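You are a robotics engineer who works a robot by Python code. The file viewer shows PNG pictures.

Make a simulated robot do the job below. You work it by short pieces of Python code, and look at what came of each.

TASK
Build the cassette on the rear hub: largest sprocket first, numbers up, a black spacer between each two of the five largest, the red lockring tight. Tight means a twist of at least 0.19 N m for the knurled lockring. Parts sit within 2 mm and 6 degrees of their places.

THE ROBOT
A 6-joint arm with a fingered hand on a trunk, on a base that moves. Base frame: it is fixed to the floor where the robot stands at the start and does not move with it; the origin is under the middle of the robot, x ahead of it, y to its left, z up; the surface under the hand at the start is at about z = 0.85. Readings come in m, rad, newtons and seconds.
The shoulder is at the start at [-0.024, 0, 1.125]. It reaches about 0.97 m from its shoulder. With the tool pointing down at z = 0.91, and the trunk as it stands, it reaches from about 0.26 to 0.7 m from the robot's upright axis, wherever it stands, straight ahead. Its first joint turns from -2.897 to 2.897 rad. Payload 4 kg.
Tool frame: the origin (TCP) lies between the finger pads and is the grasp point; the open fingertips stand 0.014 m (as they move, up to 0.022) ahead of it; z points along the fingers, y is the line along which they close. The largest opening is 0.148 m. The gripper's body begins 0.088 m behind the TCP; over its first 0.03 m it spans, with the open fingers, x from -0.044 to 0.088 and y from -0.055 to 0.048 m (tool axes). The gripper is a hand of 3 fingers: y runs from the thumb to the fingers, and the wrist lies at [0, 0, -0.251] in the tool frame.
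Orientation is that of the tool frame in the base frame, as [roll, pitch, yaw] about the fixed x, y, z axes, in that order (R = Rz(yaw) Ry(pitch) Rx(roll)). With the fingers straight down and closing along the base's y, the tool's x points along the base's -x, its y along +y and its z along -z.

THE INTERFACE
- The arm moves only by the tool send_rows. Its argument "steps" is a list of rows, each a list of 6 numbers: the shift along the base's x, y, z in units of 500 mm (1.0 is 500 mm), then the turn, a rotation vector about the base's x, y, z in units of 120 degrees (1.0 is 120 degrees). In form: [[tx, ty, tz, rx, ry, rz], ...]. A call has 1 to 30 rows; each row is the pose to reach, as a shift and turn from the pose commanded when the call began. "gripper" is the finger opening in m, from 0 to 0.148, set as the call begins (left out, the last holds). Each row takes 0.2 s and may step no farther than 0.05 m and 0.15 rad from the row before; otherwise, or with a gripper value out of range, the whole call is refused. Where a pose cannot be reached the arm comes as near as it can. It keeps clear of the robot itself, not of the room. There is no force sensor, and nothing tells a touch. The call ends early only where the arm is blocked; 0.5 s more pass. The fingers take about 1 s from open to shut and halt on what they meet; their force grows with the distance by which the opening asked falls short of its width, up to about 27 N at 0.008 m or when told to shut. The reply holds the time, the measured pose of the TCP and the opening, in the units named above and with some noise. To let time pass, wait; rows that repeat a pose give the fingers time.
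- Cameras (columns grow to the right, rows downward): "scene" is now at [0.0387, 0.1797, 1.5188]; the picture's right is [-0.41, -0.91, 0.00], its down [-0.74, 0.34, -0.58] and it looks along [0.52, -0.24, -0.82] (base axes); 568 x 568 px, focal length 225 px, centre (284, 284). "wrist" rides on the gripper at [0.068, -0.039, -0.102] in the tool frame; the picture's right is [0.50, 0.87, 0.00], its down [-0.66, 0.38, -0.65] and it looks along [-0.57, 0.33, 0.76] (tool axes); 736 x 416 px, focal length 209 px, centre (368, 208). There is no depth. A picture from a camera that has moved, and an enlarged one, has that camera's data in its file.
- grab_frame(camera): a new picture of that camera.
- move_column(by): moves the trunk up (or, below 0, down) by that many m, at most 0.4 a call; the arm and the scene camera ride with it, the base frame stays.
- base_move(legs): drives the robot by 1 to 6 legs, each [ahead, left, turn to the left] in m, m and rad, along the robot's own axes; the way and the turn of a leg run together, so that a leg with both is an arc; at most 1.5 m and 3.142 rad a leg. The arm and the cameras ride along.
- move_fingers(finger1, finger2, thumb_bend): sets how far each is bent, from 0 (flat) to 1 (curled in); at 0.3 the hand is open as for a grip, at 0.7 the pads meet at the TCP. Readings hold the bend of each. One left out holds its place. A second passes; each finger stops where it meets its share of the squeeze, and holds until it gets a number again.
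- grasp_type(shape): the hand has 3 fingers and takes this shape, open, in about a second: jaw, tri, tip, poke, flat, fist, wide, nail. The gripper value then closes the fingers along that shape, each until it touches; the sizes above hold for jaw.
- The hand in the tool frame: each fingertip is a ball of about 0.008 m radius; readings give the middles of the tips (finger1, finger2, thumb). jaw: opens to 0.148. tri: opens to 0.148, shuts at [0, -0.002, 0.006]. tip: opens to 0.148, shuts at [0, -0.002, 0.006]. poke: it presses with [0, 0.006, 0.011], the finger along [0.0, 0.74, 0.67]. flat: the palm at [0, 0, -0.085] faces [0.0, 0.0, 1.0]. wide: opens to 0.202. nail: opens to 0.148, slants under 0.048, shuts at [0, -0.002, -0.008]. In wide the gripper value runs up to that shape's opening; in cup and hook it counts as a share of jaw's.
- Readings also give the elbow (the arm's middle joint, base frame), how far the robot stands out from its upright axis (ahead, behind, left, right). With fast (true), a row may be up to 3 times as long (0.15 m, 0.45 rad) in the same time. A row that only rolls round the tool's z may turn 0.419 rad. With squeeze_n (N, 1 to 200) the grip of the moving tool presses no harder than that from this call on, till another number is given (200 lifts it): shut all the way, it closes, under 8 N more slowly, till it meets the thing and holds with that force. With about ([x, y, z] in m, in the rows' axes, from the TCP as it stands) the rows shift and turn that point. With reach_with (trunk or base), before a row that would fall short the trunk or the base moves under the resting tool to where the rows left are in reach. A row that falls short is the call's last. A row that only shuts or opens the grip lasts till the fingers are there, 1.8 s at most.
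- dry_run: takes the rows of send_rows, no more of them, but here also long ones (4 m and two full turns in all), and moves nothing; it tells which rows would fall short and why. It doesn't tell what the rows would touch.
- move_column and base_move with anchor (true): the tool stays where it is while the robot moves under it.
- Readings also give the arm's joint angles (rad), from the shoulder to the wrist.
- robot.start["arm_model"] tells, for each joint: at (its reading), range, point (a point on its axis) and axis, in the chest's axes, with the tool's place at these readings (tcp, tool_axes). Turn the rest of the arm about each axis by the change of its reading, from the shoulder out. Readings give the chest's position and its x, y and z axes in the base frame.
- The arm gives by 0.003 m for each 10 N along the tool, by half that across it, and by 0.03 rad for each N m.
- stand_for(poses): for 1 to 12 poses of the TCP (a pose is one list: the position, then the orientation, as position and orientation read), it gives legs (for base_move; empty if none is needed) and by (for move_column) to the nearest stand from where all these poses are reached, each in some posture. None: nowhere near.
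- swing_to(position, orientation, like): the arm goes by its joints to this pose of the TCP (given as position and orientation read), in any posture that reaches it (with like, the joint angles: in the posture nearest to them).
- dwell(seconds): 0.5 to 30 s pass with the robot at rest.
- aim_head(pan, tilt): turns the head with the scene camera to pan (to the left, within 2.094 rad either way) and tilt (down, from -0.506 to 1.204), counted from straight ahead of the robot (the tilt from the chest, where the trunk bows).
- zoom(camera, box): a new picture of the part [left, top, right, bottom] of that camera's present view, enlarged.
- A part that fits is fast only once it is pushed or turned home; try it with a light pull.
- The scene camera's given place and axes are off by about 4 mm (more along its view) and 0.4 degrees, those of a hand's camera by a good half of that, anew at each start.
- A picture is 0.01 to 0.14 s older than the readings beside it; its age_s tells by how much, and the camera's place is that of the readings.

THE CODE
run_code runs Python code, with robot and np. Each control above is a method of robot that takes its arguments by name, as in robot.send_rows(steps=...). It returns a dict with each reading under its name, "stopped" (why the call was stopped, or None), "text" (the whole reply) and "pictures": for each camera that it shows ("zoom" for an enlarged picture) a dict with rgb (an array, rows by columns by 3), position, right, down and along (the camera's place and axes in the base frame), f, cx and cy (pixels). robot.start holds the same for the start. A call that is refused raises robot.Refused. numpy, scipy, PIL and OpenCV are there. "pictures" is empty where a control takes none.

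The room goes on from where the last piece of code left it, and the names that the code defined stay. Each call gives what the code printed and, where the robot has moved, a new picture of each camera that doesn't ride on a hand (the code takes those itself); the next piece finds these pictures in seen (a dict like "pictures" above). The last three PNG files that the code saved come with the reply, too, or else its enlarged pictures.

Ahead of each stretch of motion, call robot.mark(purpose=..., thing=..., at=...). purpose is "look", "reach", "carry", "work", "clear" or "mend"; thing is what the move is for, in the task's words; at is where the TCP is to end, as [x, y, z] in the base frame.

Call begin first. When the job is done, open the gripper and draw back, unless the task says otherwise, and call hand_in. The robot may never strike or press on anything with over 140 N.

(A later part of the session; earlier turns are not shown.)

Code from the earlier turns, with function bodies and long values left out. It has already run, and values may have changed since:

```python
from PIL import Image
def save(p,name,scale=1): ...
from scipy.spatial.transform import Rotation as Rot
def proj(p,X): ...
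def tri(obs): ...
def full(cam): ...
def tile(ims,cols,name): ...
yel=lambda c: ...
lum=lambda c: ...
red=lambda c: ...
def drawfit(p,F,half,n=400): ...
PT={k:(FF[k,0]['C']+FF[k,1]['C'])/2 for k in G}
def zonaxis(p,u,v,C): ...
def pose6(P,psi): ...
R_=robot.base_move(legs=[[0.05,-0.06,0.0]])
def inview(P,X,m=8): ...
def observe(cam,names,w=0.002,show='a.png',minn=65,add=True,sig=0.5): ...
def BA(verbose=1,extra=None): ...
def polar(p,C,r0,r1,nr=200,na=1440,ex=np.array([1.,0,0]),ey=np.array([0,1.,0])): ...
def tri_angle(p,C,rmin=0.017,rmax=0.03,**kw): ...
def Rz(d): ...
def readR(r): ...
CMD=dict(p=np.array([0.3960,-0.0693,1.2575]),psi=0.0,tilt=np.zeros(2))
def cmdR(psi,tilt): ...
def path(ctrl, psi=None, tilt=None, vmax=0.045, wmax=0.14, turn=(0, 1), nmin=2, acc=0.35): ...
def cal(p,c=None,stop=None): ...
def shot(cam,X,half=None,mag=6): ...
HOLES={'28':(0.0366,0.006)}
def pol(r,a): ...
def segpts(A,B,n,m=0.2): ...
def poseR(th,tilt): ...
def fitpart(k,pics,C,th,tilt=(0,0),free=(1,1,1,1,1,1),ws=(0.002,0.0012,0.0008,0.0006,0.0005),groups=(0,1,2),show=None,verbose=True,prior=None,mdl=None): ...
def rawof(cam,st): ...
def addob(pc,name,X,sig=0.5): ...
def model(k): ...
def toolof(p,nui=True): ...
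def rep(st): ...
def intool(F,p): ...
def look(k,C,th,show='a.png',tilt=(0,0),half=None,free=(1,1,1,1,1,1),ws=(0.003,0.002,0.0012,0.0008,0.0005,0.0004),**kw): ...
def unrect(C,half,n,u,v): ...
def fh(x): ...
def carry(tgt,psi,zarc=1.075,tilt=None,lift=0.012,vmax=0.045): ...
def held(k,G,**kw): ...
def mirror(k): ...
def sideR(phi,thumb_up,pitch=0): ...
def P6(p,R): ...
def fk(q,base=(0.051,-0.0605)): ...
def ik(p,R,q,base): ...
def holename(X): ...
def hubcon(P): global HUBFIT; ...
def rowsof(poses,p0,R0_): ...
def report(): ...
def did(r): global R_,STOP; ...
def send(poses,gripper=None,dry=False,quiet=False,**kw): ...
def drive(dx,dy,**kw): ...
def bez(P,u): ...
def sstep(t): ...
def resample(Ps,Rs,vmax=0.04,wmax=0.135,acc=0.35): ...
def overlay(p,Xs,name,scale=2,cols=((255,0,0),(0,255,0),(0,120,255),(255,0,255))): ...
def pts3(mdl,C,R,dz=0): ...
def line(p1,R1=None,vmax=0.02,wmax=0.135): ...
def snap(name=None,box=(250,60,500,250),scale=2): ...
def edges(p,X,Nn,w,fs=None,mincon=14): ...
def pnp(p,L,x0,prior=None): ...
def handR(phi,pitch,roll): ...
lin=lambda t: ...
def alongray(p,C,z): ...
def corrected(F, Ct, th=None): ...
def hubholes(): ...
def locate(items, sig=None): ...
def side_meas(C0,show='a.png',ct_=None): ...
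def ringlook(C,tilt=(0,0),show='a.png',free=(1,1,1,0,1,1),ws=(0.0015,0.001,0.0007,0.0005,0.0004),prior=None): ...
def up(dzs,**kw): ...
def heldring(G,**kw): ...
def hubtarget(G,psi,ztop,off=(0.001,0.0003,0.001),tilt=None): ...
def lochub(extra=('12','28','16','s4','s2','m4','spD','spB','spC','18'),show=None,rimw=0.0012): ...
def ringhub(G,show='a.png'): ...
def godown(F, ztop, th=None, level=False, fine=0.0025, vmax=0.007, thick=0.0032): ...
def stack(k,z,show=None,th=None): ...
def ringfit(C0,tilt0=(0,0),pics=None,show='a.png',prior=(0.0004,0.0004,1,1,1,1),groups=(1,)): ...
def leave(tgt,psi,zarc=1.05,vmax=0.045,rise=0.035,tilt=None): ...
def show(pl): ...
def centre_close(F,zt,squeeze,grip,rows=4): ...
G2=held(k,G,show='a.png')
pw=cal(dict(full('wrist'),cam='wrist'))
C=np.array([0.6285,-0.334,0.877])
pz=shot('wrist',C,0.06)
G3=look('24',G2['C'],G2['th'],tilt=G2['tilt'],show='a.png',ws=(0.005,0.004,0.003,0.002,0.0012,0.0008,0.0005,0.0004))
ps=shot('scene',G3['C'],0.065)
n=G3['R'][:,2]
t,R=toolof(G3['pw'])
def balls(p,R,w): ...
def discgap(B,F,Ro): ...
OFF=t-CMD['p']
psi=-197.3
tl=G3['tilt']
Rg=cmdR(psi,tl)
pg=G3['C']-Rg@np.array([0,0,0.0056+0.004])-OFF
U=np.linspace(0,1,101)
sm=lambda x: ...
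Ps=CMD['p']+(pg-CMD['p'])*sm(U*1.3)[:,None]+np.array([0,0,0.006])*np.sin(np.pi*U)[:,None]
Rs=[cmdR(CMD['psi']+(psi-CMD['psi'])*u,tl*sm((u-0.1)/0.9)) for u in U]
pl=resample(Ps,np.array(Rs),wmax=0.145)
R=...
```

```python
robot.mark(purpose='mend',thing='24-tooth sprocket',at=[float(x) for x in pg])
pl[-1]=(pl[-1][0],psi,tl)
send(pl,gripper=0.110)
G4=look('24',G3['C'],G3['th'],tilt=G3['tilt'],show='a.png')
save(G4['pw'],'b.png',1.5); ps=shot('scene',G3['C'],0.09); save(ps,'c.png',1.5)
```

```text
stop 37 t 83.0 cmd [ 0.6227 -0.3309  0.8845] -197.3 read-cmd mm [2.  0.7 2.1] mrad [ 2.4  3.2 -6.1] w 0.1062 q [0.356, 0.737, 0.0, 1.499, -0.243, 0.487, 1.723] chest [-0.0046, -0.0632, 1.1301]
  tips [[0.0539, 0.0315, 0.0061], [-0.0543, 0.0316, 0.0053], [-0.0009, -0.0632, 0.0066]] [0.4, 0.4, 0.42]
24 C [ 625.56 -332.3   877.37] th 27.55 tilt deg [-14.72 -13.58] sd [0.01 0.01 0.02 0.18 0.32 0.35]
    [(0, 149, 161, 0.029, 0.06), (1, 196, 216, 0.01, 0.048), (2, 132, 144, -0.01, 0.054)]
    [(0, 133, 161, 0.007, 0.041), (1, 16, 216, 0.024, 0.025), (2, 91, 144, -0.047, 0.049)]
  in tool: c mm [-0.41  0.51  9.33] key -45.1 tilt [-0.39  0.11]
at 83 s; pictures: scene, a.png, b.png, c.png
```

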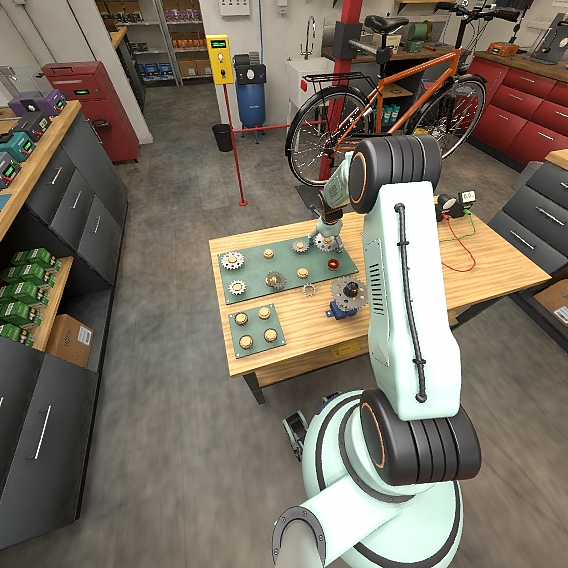

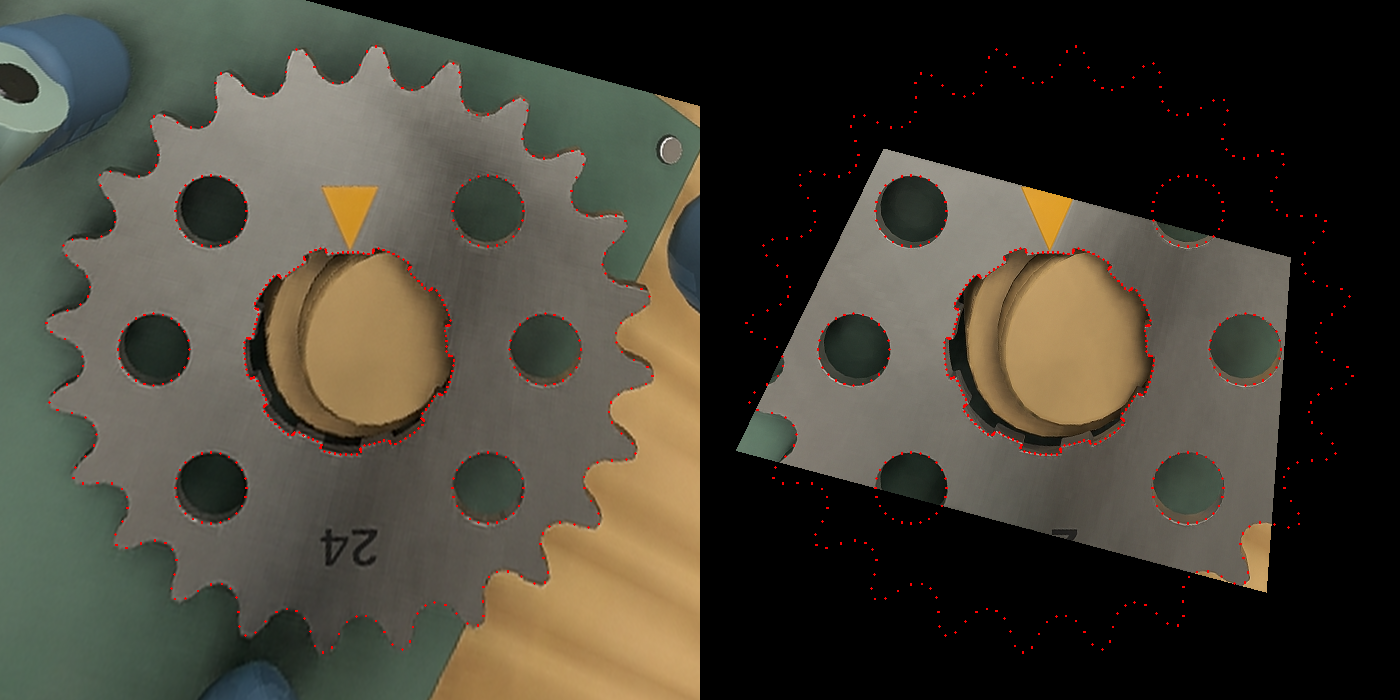

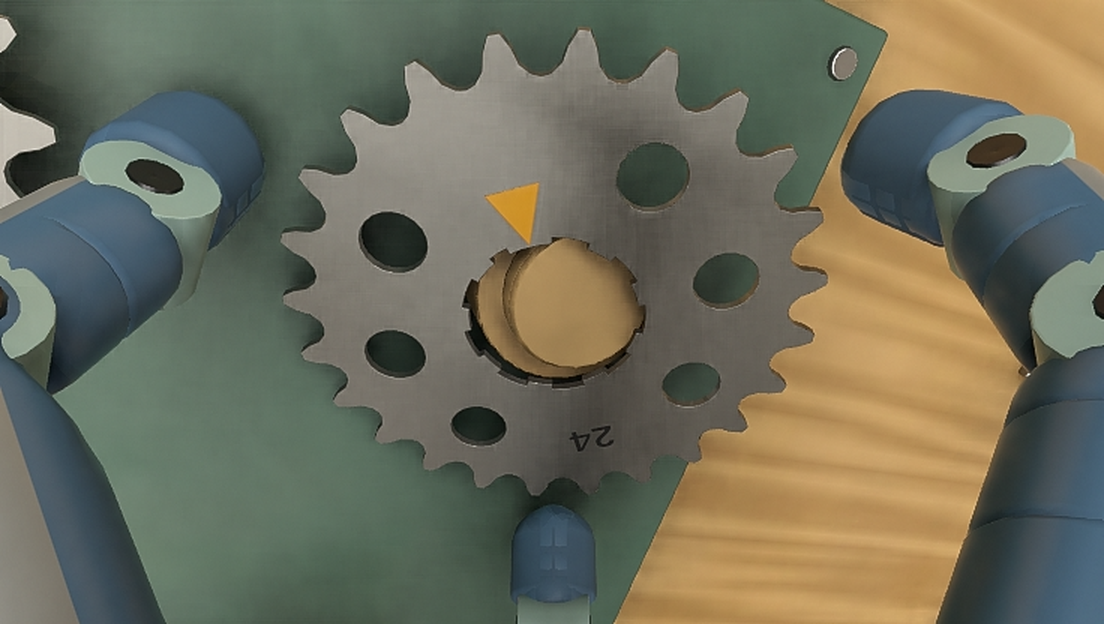

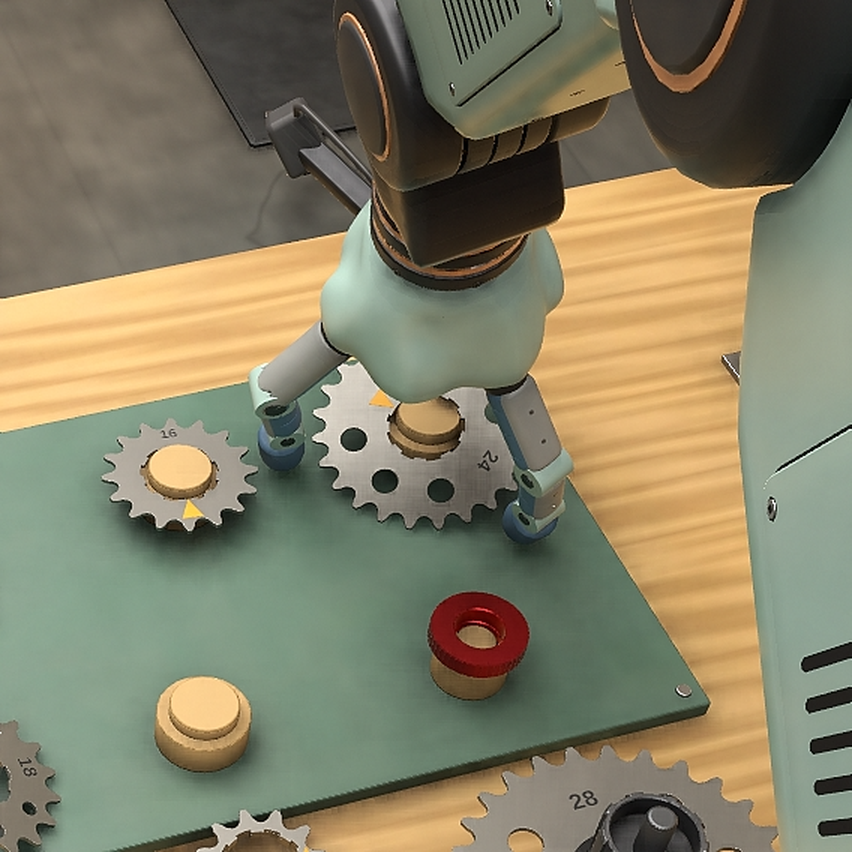

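```python
dl=CMD['R']@(G4['ct']-np.array([0,0,0.0051])); p=CMD['p']+dl; print(dl*1000)
robot.mark(purpose='mend',thing='24-tooth sprocket',at=[float(x) for x in p])
send([(CMD['p']+dl*0.6,CMD['psi'],CMD['tilt']),(p,CMD['psi'],CMD['tilt'])])
G5=look('24',G4['C'],G4['th'],tilt=G4['tilt'],show=None,ws=(0.002,0.0012,0.0008,0.0005,0.0004))
if abs(G5['ct'][2]-0.0051)<0.0007:
    up([0,0,0],gripper=0.088,squeeze_n=4)
    G6=look('24',G5['C'],G5['th'],tilt=G5['tilt'],show='a.png'); save(G6['pw'],'b.png',1.5)
```

```text
[ 0.4375 -1.4351 -4.0112]
stop 38 t 83.7 cmd [ 0.6232 -0.3324  0.8804] -197.3 read-cmd mm [1.2 1.6 5.2] mrad [ 0.1  9.1 -4.3] w 0.106 q [0.356, 0.744, 0.0, 1.491, -0.246, 0.492, 1.724] chest [-0.005, -0.0628, 1.1302]
  tips [[0.0539, 0.0315, 0.0061], [-0.0545, 0.0306, 0.0067], [-0.0009, -0.0632, 0.0066]] [0.4, 0.4, 0.42]
24 C [ 625.89 -331.79  877.01] th 27.51 tilt deg [-14.66 -13.64] sd [0.01 0.01 0.02 0.18 0.3  0.35]
    [(0, 148, 161, 0.043, 0.06), (1, 204, 216, 0.022, 0.055), (2, 130, 144, -0.008, 0.052)]
    [(0, 136, 161, 0.011, 0.035), (1, 19, 216, 0.017, 0.021), (2, 92, 144, -0.052, 0.056)]
  in tool: c mm [-0.44  0.15  7.35] key -45.01 tilt [-0.57  0.24]
at 84 s; pictures: scene, 701_zoom.png, 703_zoom.png
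```

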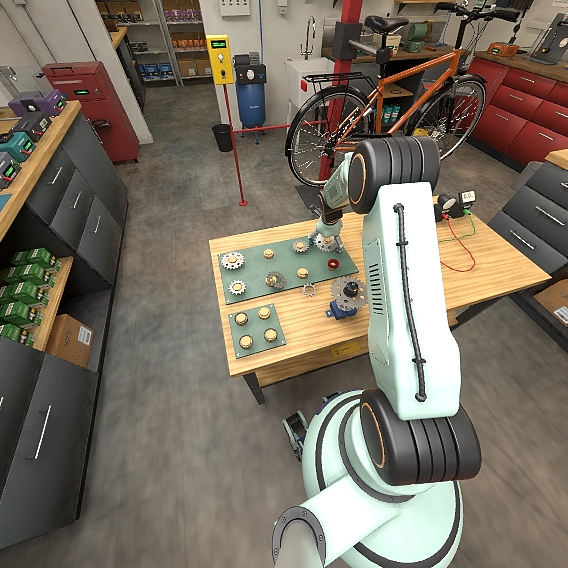

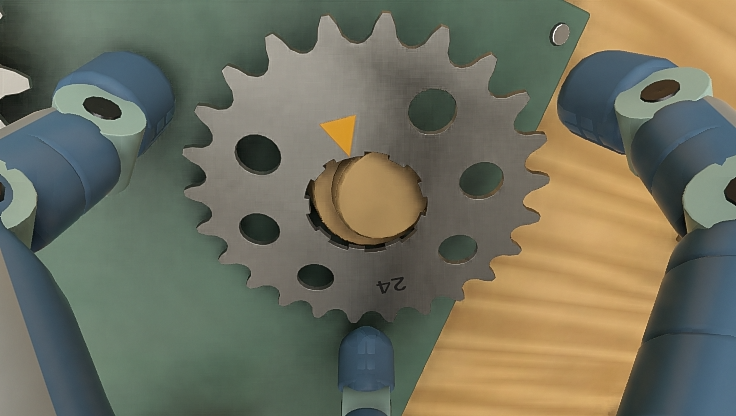

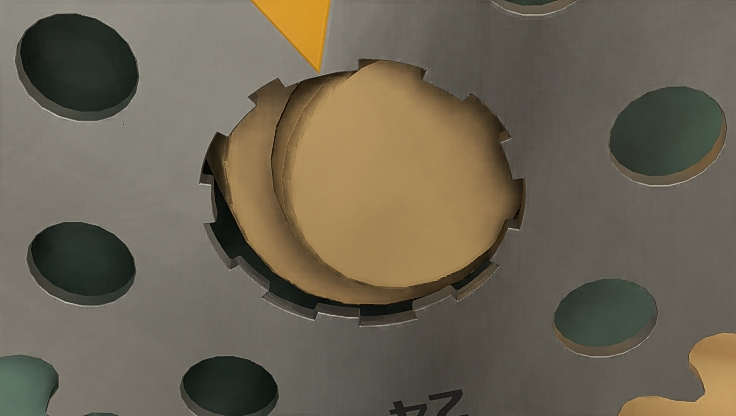

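```python
pS=shot('scene',np.array([0.523,-0.166,0.867]),0.03)
a=np.linspace(0,6.283,120)
c12=PT.get('p12',None); print({k:np.round(v,4) for k,v in PT.items()})
circ=lambda c,r,z:np.c_[c[0]+r*np.cos(a),c[1]+r*np.sin(a),np.full(len(a),z)]
c=PT['12'] if '12' in PT else np.array([0.523,-0.166,0.8786])
u,v=proj(pS,np.array([c[0],c[1],0.867]))[0]
im=overlay(pS,[circ(c,0.02,0.8727),circ(c,0.02,0.8567),circ(c,0.02,0.8587)],None,scale=4)[int(v*4)-450:int(v*4)+450,int(u*4)-450:int(u*4)+450]
Image.fromarray(im).save('a.png')
# fingertip pictures with 8 mm ball outline
t,R=toolof(G5['pw']); tips=np.array(R_['fingertips']); ims=[]
for B in balls(t,R,0.1095):
    p=shot('wrist',B,0.016); d=B-p['position']; D=np.linalg.norm(d); d/=D; e1=np.cross(d,[0,0,1]); e1/=np.linalg.norm(e1); e2=np.cross(d,e1)
    ims.append(overlay(p,[B+0.008*(np.cos(a)[:,None]*e1+np.sin(a)[:,None]*e2),B[None]],None,scale=1))
tile(ims,2,'b.png')
```

```text
{'28': array([ 0.6655, -0.0897,  0.8786]), '21': array([0.685 , 0.049 , 0.8786]), '18': array([ 0.5403, -0.0468,  0.8786]), '14': array([0.5572, 0.0719, 0.8786]), '12': array([ 0.5237, -0.1656,  0.8786]), '24': array([ 0.6309, -0.337 ,  0.8786]), 'lock': array([ 0.5063, -0.2838,  0.8869]), 'spA': array([0.4397, 0.0985, 0.8786]), 'spB': array([0.4292, 0.0242, 0.8786]), 'spC': array([0.3604, 0.1096, 0.8786]), 'spD': array([0.35  , 0.0353, 0.8786]), 's1': array([0.4697, 0.1256, 0.8587]), 's2': array([ 0.4506, -0.0101,  0.8587]), 's3': array([0.3389, 0.1439, 0.8587]), 's4': array([0.3199, 0.0082, 0.8587]), 'm1': array([0.747 , 0.0867, 0.8587]), 'm2': array([0.5271, 0.1175, 0.8587]), 'm3': array([ 0.6795, -0.3924,  0.8587]), 'm4': array([ 0.4597, -0.3615,  0.8587]), 'hs': array([ 0.3458, -0.174 ,  0.8564]), '16': array([ 0.6474, -0.2183,  0.8787]), 'h28_45': array([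 0.6998, -0.0722,  0.8747]), 'h28_90': array([ 0.6784, -0.0538,  0.8747]), 'h28_135': array([ 0.6502, -0.0559,  0.8747]), 'h28_225': array([ 0.6339, -0.1054,  0.8747]), 'h28_270': array([ 0.6553, -0.1238,  0.8747]), 'h28_315': array([ 0.6834, -0.1217,  0.8747]), 'hs2': array([ 0.3329, -0.2672,  0.8564]), 'f0': array([ 0.3639, -0.2193,  0.9496]), 'f1': array([ 0.3615, -0.21  ,  0.9496]), 'f2': array([ 0.3558, -0.2024,  0.9496]), 'f3': array([ 0.3475, -0.1975,  0.9496]), 'f4': array([ 0.3381, -0.1962,  0.9496]), 'f5': array([ 0.3288, -0.1986,  0.9496]), 'f15': array([ 0.3626, -0.2287,  0.9496]), 'f14': array([ 0.3577, -0.237 ,  0.9496]), 'f13': array([ 0.3501, -0.2427,  0.9496]), 'f12': array([ 0.3408, -0.2451,  0.9496]), 'f6': array([ 0.3212, -0.2043,  0.9496]), 'f7': array([ 0.3163, -0.2126,  0.9496]), 'f8': array([ 0.315 , -0.222 ,  0.9496]), 'f9': array([ 0.3174, -0.2313,  0.9496]), 'f10': array([ 0.3231, -0.2389,  0.9496]), 'rim': array([ 0.3394, -0.2207,  0.9932]), 'axle': array([ 0.3394, -0.2207,  1.0022]), 'u-45': array([ 0.2413, -0.081 ,  0.8491]), 'u-90': array([ 0.2561, -0.0571,  0.8488])}
at 84 s; pictures: a.png, b.png
```

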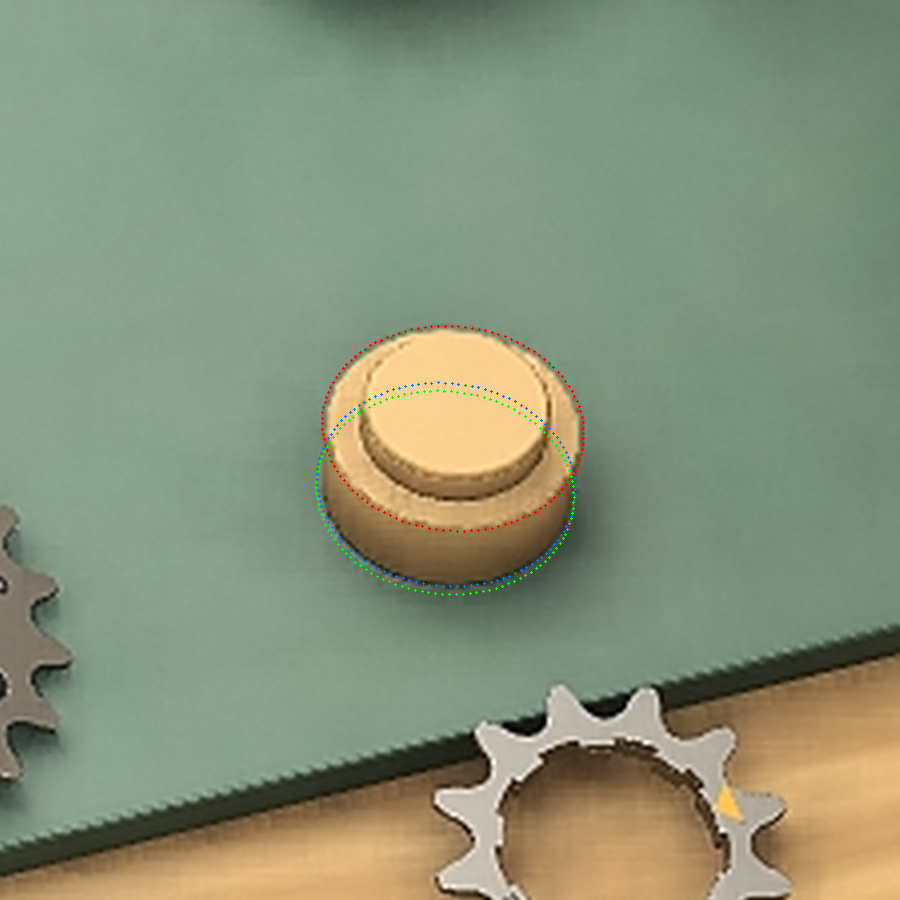

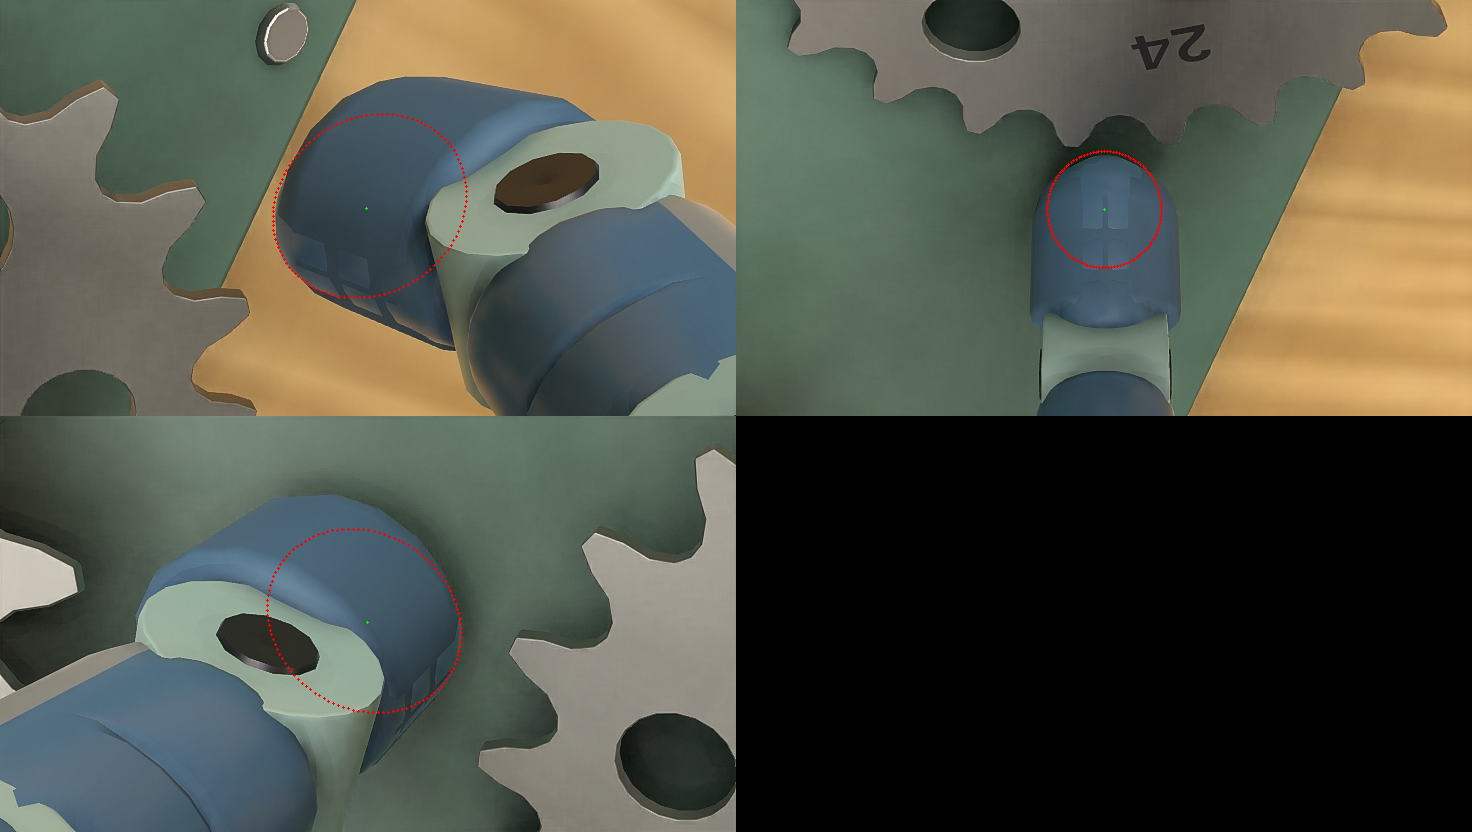

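```python
PLATE=0.8585
p=CMD['p']+CMD['R']@np.array([-0.0003,0.0,-0.0013])
robot.mark(purpose='mend',thing='24-tooth sprocket',at=[float(x) for x in p])
send([(p,CMD['psi'],CMD['tilt'])]*3,gripper=0.088,squeeze_n=4)
G6=look('24',G5['C'],G5['th'],tilt=G5['tilt'],show='a.png'); save(G6['pw'],'b.png',1.5)
```

```text
stop 39 t 84.6 cmd [ 0.6226 -0.332   0.8816] -197.3 read-cmd mm [2.2 0.3 1. ] mrad [ 3.9  4.9 -3.8] w 0.0967 q [0.358, 0.742, 0.0, 1.496, -0.239, 0.485, 1.717] chest [-0.0048, -0.0633, 1.1301]
  tips [[0.0483, 0.0284, 0.0062], [-0.048, 0.0283, 0.0063], [-0.0005, -0.0582, 0.0061]] [0.44, 0.44, 0.43]
24 C [ 626.74 -332.99  877.01] th 27.51 tilt deg [-15.27 -13.07] sd [0.01 0.01 0.02 0.18 0.32 0.36]
    [(0, 153, 161, 0.027, 0.068), (1, 193, 216, 0.009, 0.056), (2, 136, 144, -0.01, 0.055)]
    [(0, 135, 161, 0.005, 0.031), (1, 19, 216, 0.029, 0.033), (2, 87, 144, -0.048, 0.05)]
  in tool: c mm [ 0.07 -0.55  6.71] key -45.14 tilt [-0.16 -0.6 ]
at 85 s; pictures: scene, a.png, b.png
```

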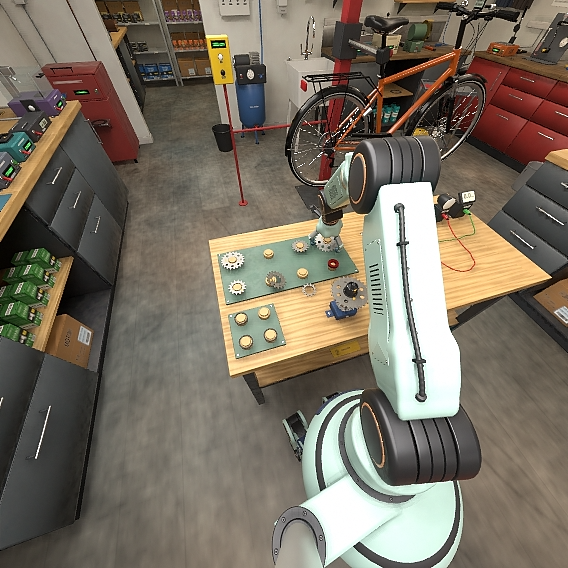

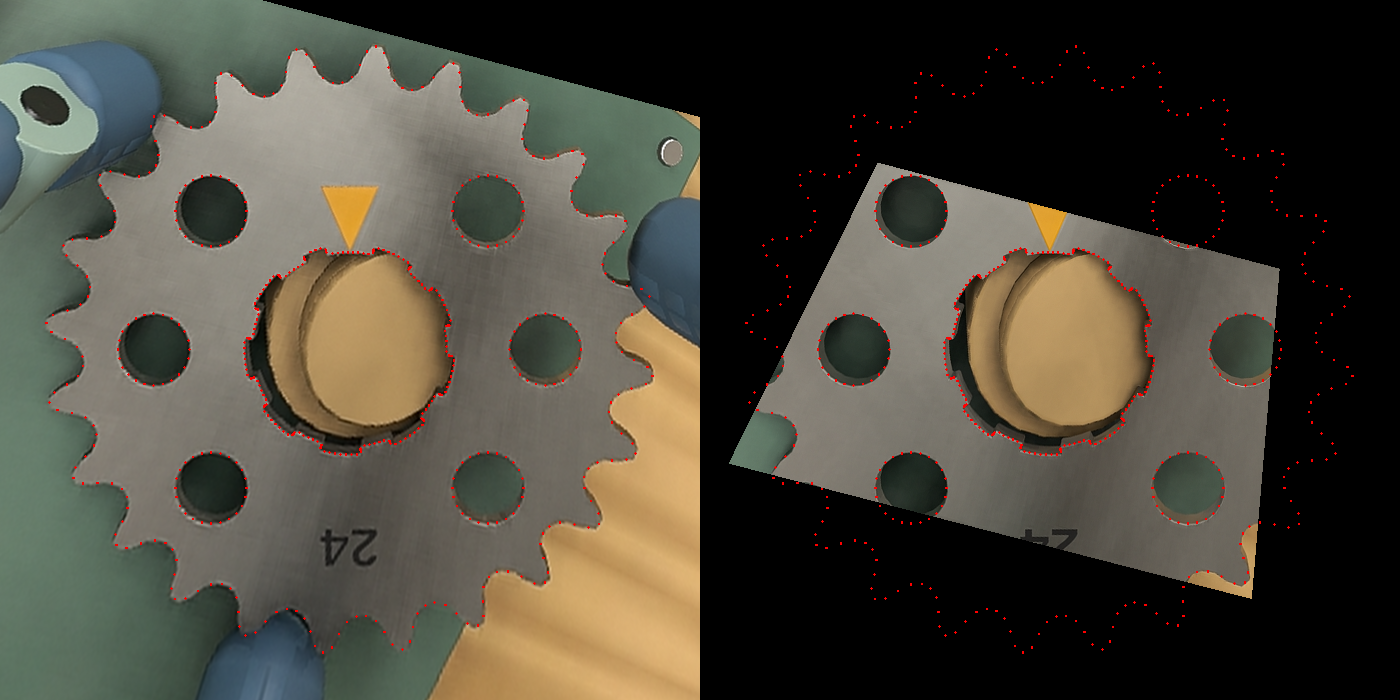

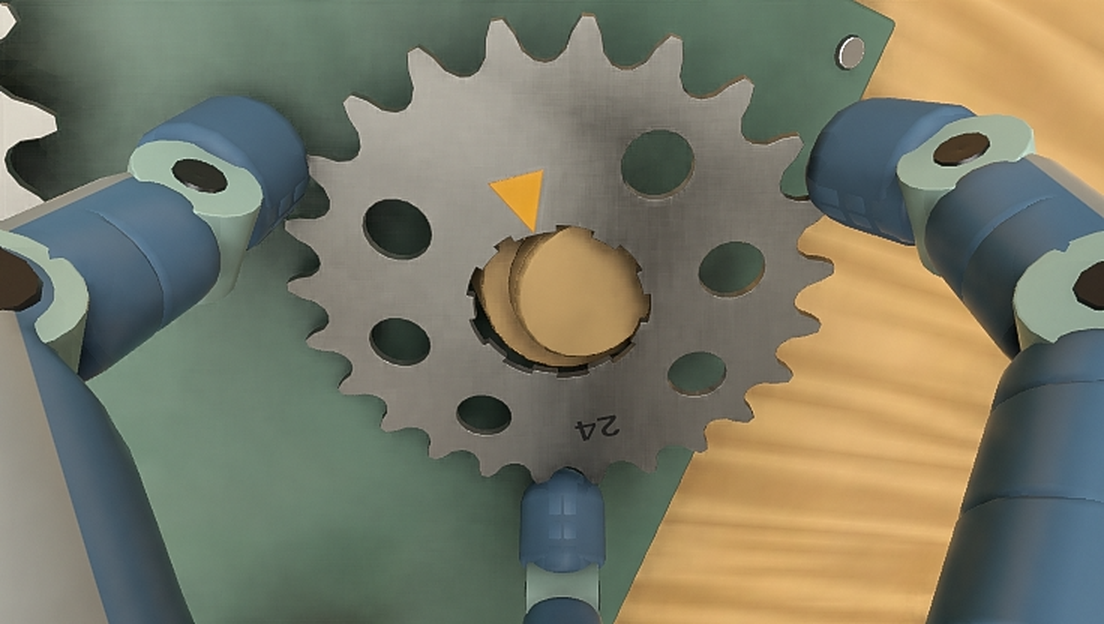

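```python
Ct=np.array([0.6260,-0.3324,0.87705]); ct=G6['ct']
C0=CMD['p']+CMD['R']@ct; D=np.array([0.6309,-0.33705,0.8820])-Ct
U=np.linspace(0,1,61); tl0=CMD['tilt'].copy()
Rs=np.array([cmdR(CMD['psi'],tl0*(1-np.clip((u-0.08)/0.92,0,1))) for u in U])
Cs=C0+np.c_[D[0]*sm((U-0.3)/0.7),D[1]*sm((U-0.3)/0.7),D[2]*sm(U/0.5)]
Ps=Cs-Rs@ct
pl=resample(Ps,Rs,vmax=0.003,wmax=0.09); print(len(pl)); pl[-1]=(pl[-1][0],CMD['psi'],np.zeros(2))
robot.mark(purpose='mend',thing='24-tooth sprocket',at=[float(x) for x in pl[-1][0]])
send(pl)
G7=held('24',G6,show='a.png'); save(G7['pw'],'b.png',1.5)
```

```text
7
stop 40 t 86.4 cmd [ 0.6291 -0.3383  0.8869] -197.3 read-cmd mm [1.3 0.6 0.9] mrad [-3.1 -1.1 -1.1] w 0.0879 q [0.424, 0.932, 0.0, 1.035, 0.061, 1.052, 1.415] chest [-0.0046, -0.0633, 1.1301]
  tips [[0.0447, 0.0258, 0.006], [-0.0439, 0.0255, 0.0056], [-0.0005, -0.052, 0.0065]] [0.46, 0.47, 0.46]
24 C [ 633.8  -337.18  884.39] th 32.22 tilt deg [-3.23 -4.18] sd [0.05 0.02 0.07 0.75 1.11 1.07]
    [(0, 8, 161, 0.104, 0.276), (1, 26, 216, 0.019, 0.326), (2, 9, 144, -0.18, 0.334)]
    [(0, 7, 161, 0.121, 0.147), (1, 2, 216, -0.008, 0.141), (2, 3, 144, -0.169, 0.233)]
  in tool: c mm [ 1.84 -2.53  3.88] key -49.62 tilt [-4.76 -1.7 ]
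at 86 s; pictures: scene, a.png, b.png
```

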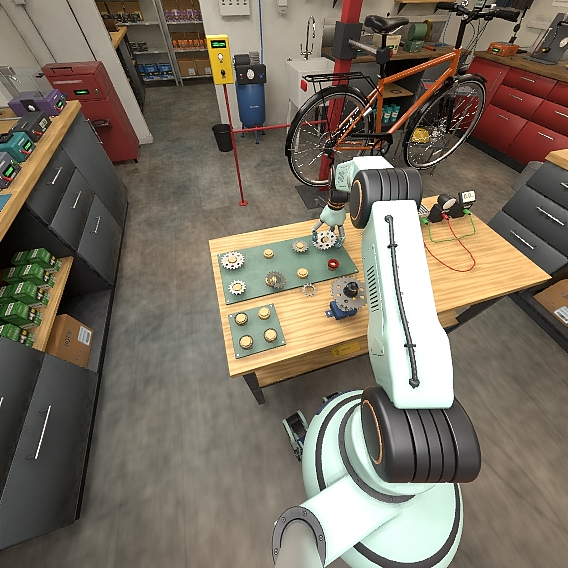

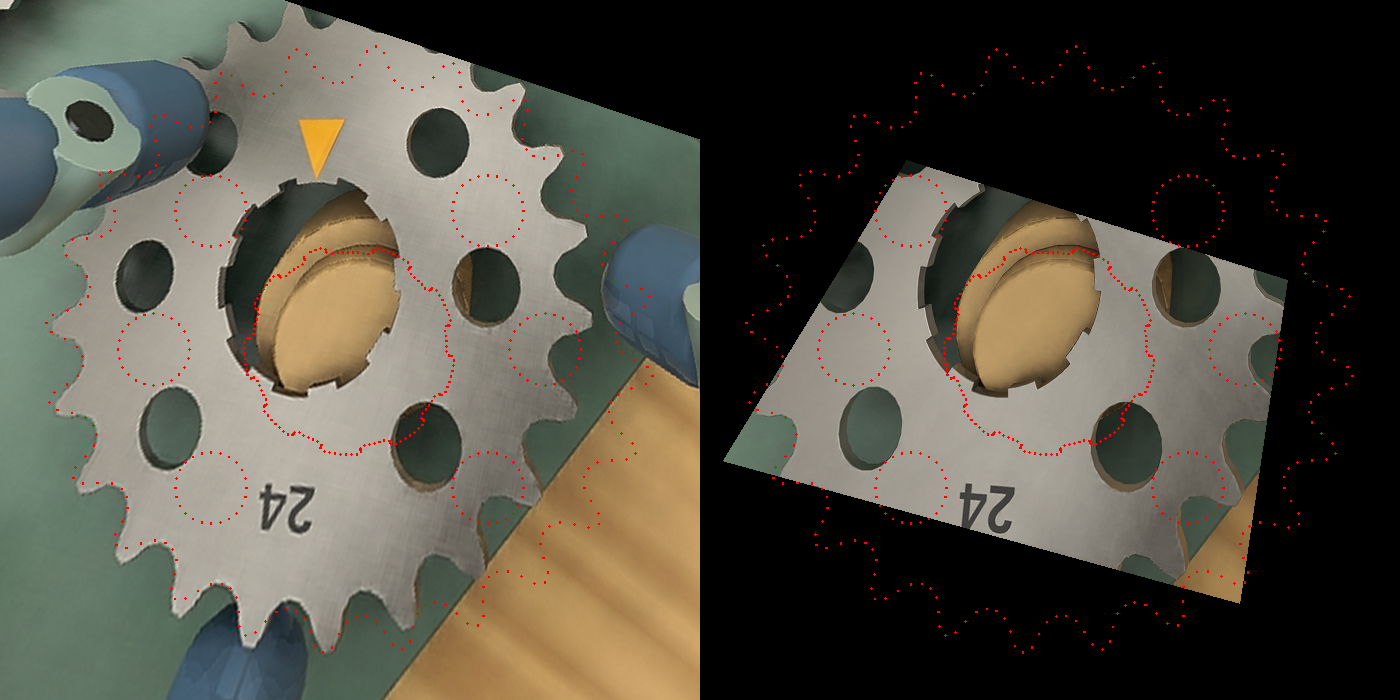

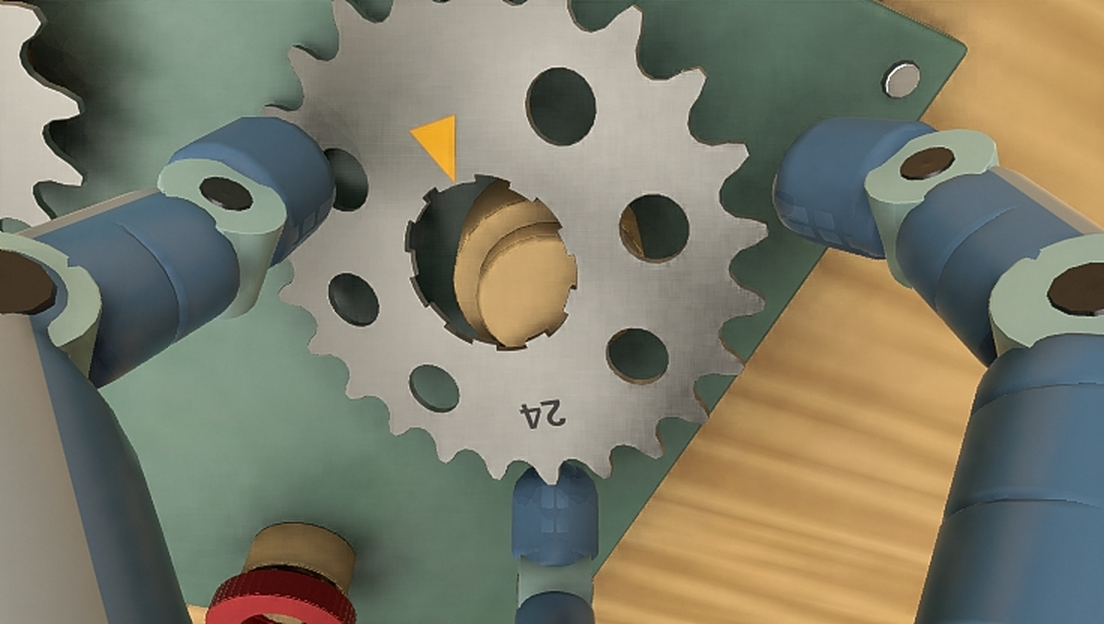

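```python
pw=G7['pw']
# hole centres (picture b.png was 1.5x)
H=HOLES['24'][0]
L=[(pol(H,315),(561/1.5,107/1.5)),(pol(H,270),(654/1.5,229/1.5)),(pol(H,225),(637/1.5,355/1.5)),(pol(H,135),(434/1.5,388/1.5)),(pol(H,90),(353/1.5,299/1.5))]
x=pnp(pw,L,np.array([0.631,-0.325,0.877,0.5,-0.35,0.1]))
G8=look('24',x[:3],np.degrees(x[3]),tilt=x[4:],show='a.png')
ps=shot('scene',G8['C'],0.09); save(ps,'b.png',1.5)
ps=shot('scene',G8['C'],0.065); Gs=fitpart('24',[ps],G8['C'],G8['th'],G8['tilt'],groups=(1,2),ws=(0.002,0.0015,0.001,0.001))
n=G8['R'][:,2]; print('low az',np.degrees(np.arctan2(n[1],n[0])),'tilt',np.degrees(np.arccos(n[2])))
```

```text
pnp [ 0.6354 -0.3253  0.8766] [ 33.2933 -18.899    4.678 ] [-0.   0.1  0.1 -0.3 -0.1  0.2 -0.  -0.2 -0.   0.1]
24 C [ 635.4  -325.26  876.9 ] th 33.47 tilt deg [-19.48   4.95] sd [0.01 0.   0.02 0.17 0.37 0.4 ]
    [(0, 159, 161, 0.031, 0.052), (1, 193, 216, 0.008, 0.043), (2, 136, 144, -0.027, 0.044)]
    [(0, 160, 161, -0.005, 0.018), (1, 20, 216, 0.009, 0.022), (2, 86, 144, -0.069, 0.069)]
  in tool: c mm [ -0.21 -14.41  11.33] key -49.06 tilt [ -0.89 -19.54]
24 C [ 634.53 -323.71  877.27] th 33.51 tilt deg [-19.34   4.82] sd [0.33 0.27 0.39 0.61 0.97 0.98]
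    [(1, 192, 216, 0.035, 0.095), (2, 143, 144, 0.049, 0.095)]
low az 75.75599609452765 tilt 20.100796812564056
at 86 s; pictures: a.png, b.png
```

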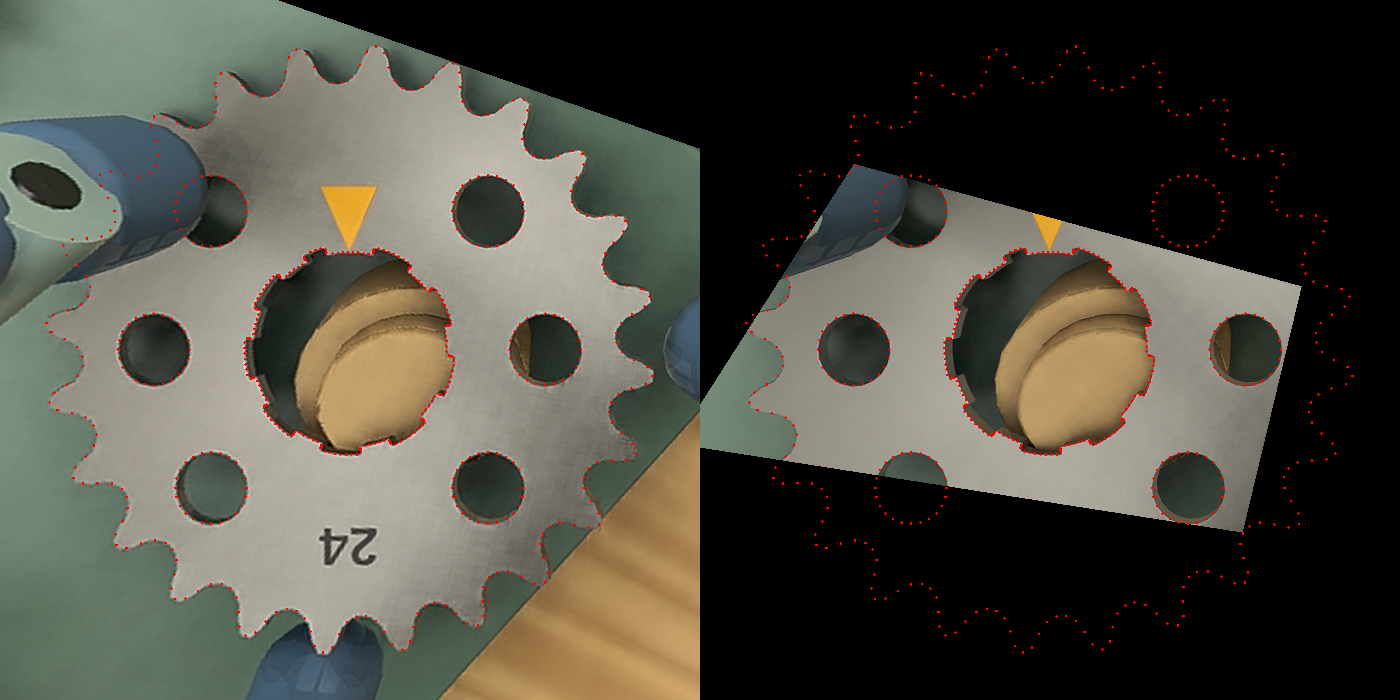

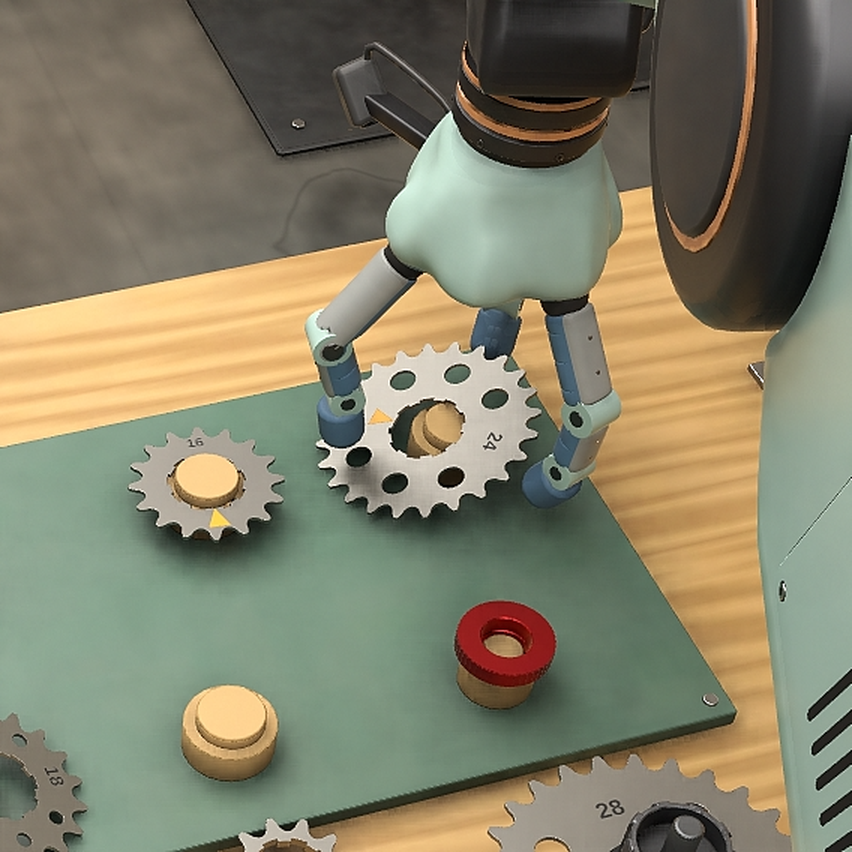

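```python
PLATE=0.8587; RC={k:0.0127/(2*np.sin(np.pi/int(k))) for k in('28','24','21','18','16','14','12')}; print(RC)
def balls3(p,R,rs):
    return p+np.array([[r*np.cos(np.radians(a)),r*np.sin(np.radians(a)),0.0061] for a,r in zip((30,150,270),rs)])@R.T
bend=lambda r:0.3+0.4*(0.082-r)/0.074
t,R=toolof(G8['pw']); OFF=t-CMD['p']; print(OFF)
az=75.8; e=np.array([np.cos(np.radians(az)),np.sin(np.radians(az)),0])
dist=0.0544; ang=np.radians(81); lat=dist*np.sin(ang); lon=dist*np.cos(ang)*0.97
rho=lat/np.sin(np.pi/3); d=rho/2-lon; rho3=dist-d; print(rho,d,rho3,bend(rho),bend(rho3))
psi=az+180-30-360
pg=np.r_[(G8['C']-d*e)[:2],0.8682+0.0061+0.0015]-OFF; print(pg,psi)
pl=path([CMD['p']+[0,0,0.002],np.r_[pg[:2],CMD['p'][2]+0.003],np.r_[pg[:2],CMD['p'][2]],pg],psi=psi,turn=(0,0.55),vmax=0.006,wmax=0.145)
for p,a_,tl in pl:
    B=balls3(p+OFF,cmdR(a_,tl),[0.070]*3); print(round(a_),np.round((B[:,2]-PLATE)*1000,1),np.round(discgap(B,G8,RC['24'])*1000,1),np.round((np.linalg.norm(B[:,:2]-[0.6474,-0.2183],axis=1)-0.043)*1000))
B=balls3(pg+OFF-[0,0,0.0015],cmdR(psi,(0,0)),[rho3,rho,rho]); print(np.round(discgap(B,G8,RC['24'])*1000,2),np.round((B-G8['C'])@G8['R']*1000,1))
```

```text
{'28': np.float64(0.056714417116916216), '24': np.float64(0.048649239604681475), '21': np.float64(0.04260536398778333), '18': np.float64(0.03656819256796207), '16': np.float64(0.03254902618631713), '14': np.float64(0.028536640967211833), '12': np.float64(0.024534515987742336)}
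[ 0.0022 -0.0007  0.0014]
0.06204234366980467 0.022766437983659432 0.031633562016340565 0.40787922340646127 0.5722510161278889
[ 0.6276 -0.3466  0.8744] -134.2
-194 [24.4 24.4 24.4] [22.3 23.1 16.8] [130. 120.  10.]
-189 [25.1 25.1 25.1] [21.4 25.2 17. ] [127. 126.  10.]
-181 [25.5 25.5 25.5] [20.1 27.9 16.4] [122. 133.  13.]
-173 [25.6 25.6 25.6] [18.5 30.6 15.1] [117. 139.  18.]
-166 [25.6 25.6 25.6] [16.7 33.2 13.4] [110. 144.  25.]
-158 [25.4 25.4 25.4] [14.5 35.5 11.3] [103. 149.  33.]
-150 [24.7 24.7 24.7] [12.1 37.5  9. ] [ 96. 153.  42.]
-143 [23.4 23.4 23.4] [ 9.5 38.9  7.2] [ 88. 155.  51.]
-135 [21.5 21.5 21.5] [ 7.  39.8  6.7] [ 79. 157.  61.]
-134 [16.2 16.2 16.2] [ 5.4 41.5  5.4] [ 78. 157.  62.]
-134 [12.7 12.7 12.7] [ 5.4 42.8  5.4] [ 78. 157.  62.]
-134 [11. 11. 11.] [ 5.6 43.5  5.6] [ 78. 157.  62.]
[ 0.75 37.23 -0.9 ] [[ 15.8 -22.6 -10.6]
 [-56.7 -51.6 -37.3]
 [-28.2  47.   -5.4]]
at 86 s; pictures: none, as the robot has not moved
```

```python
robot.mark(purpose='mend',thing='24-tooth sprocket',at=[float(x) for x in pg])
send(pl,gripper=0.124)
G9=look('24',G8['C'],G8['th'],tilt=G8['tilt'],show='a.png'); save(G9['pw'],'b.png',1.5)
t,R=toolof(G9['pw']); print('tcp',t,'off',t-CMD['p'])
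B=balls3(t,R,[rho,rho3,rho]); q=(B-G9['C'])@G9['R']*1000; print(np.round(discgap(B,G9,RC['24'])*1000,2),np.round(q,1),np.hypot(q[:,0],q[:,1]),np.round((B[:,2]-G9['C'][2]+0.8770-PLATE)*1000,1))
```

```text
stop 41 t 88.9 cmd [ 0.6276 -0.3466  0.8744] -134.2 read-cmd mm [1.3 1.  1.4] mrad [-0.4 -1.8 -0.4] w 0.1226 q [0.435, 0.962, 0.0, 1.016, 0.065, 1.044, 0.3] chest [-0.0046, -0.0632, 1.1301]
  tips [[0.0611, 0.0337, 0.0063], [-0.0599, 0.0348, 0.0055], [0.0005, -0.0699, 0.0059]] [0.37, 0.37, 0.37]
24 C [ 633.18 -323.13  876.95] th 33.34 tilt deg [-19.5    4.89] sd [0.01 0.01 0.02 0.22 0.71 0.67]
    [(0, 160, 161, 0.032, 0.036), (1, 204, 216, 0.007, 0.038), (2, 136, 144, -0.048, 0.049)]
    [(0, 161, 161, -0.006, 0.011), (1, 3, 216, -0.037, 0.037), (2, 51, 144, -0.074, 0.074)]
  in tool: c mm [ 19.14 -11.12  -1.55] key 14.14 tilt [17.08 -9.8 ]
tcp [ 0.6278 -0.3446  0.8754] off [0.0002 0.002  0.001 ]
[-1.34 15.87 -1.43] [[ 44.3 -32.4  -4.1]
 [-35.3 -32.3 -25.7]
 [-28.   47.1  -4.2]] [54.9044 47.8671 54.7732] [10.8 10.6 10.5]
at 89 s; pictures: scene, a.png, b.png
```

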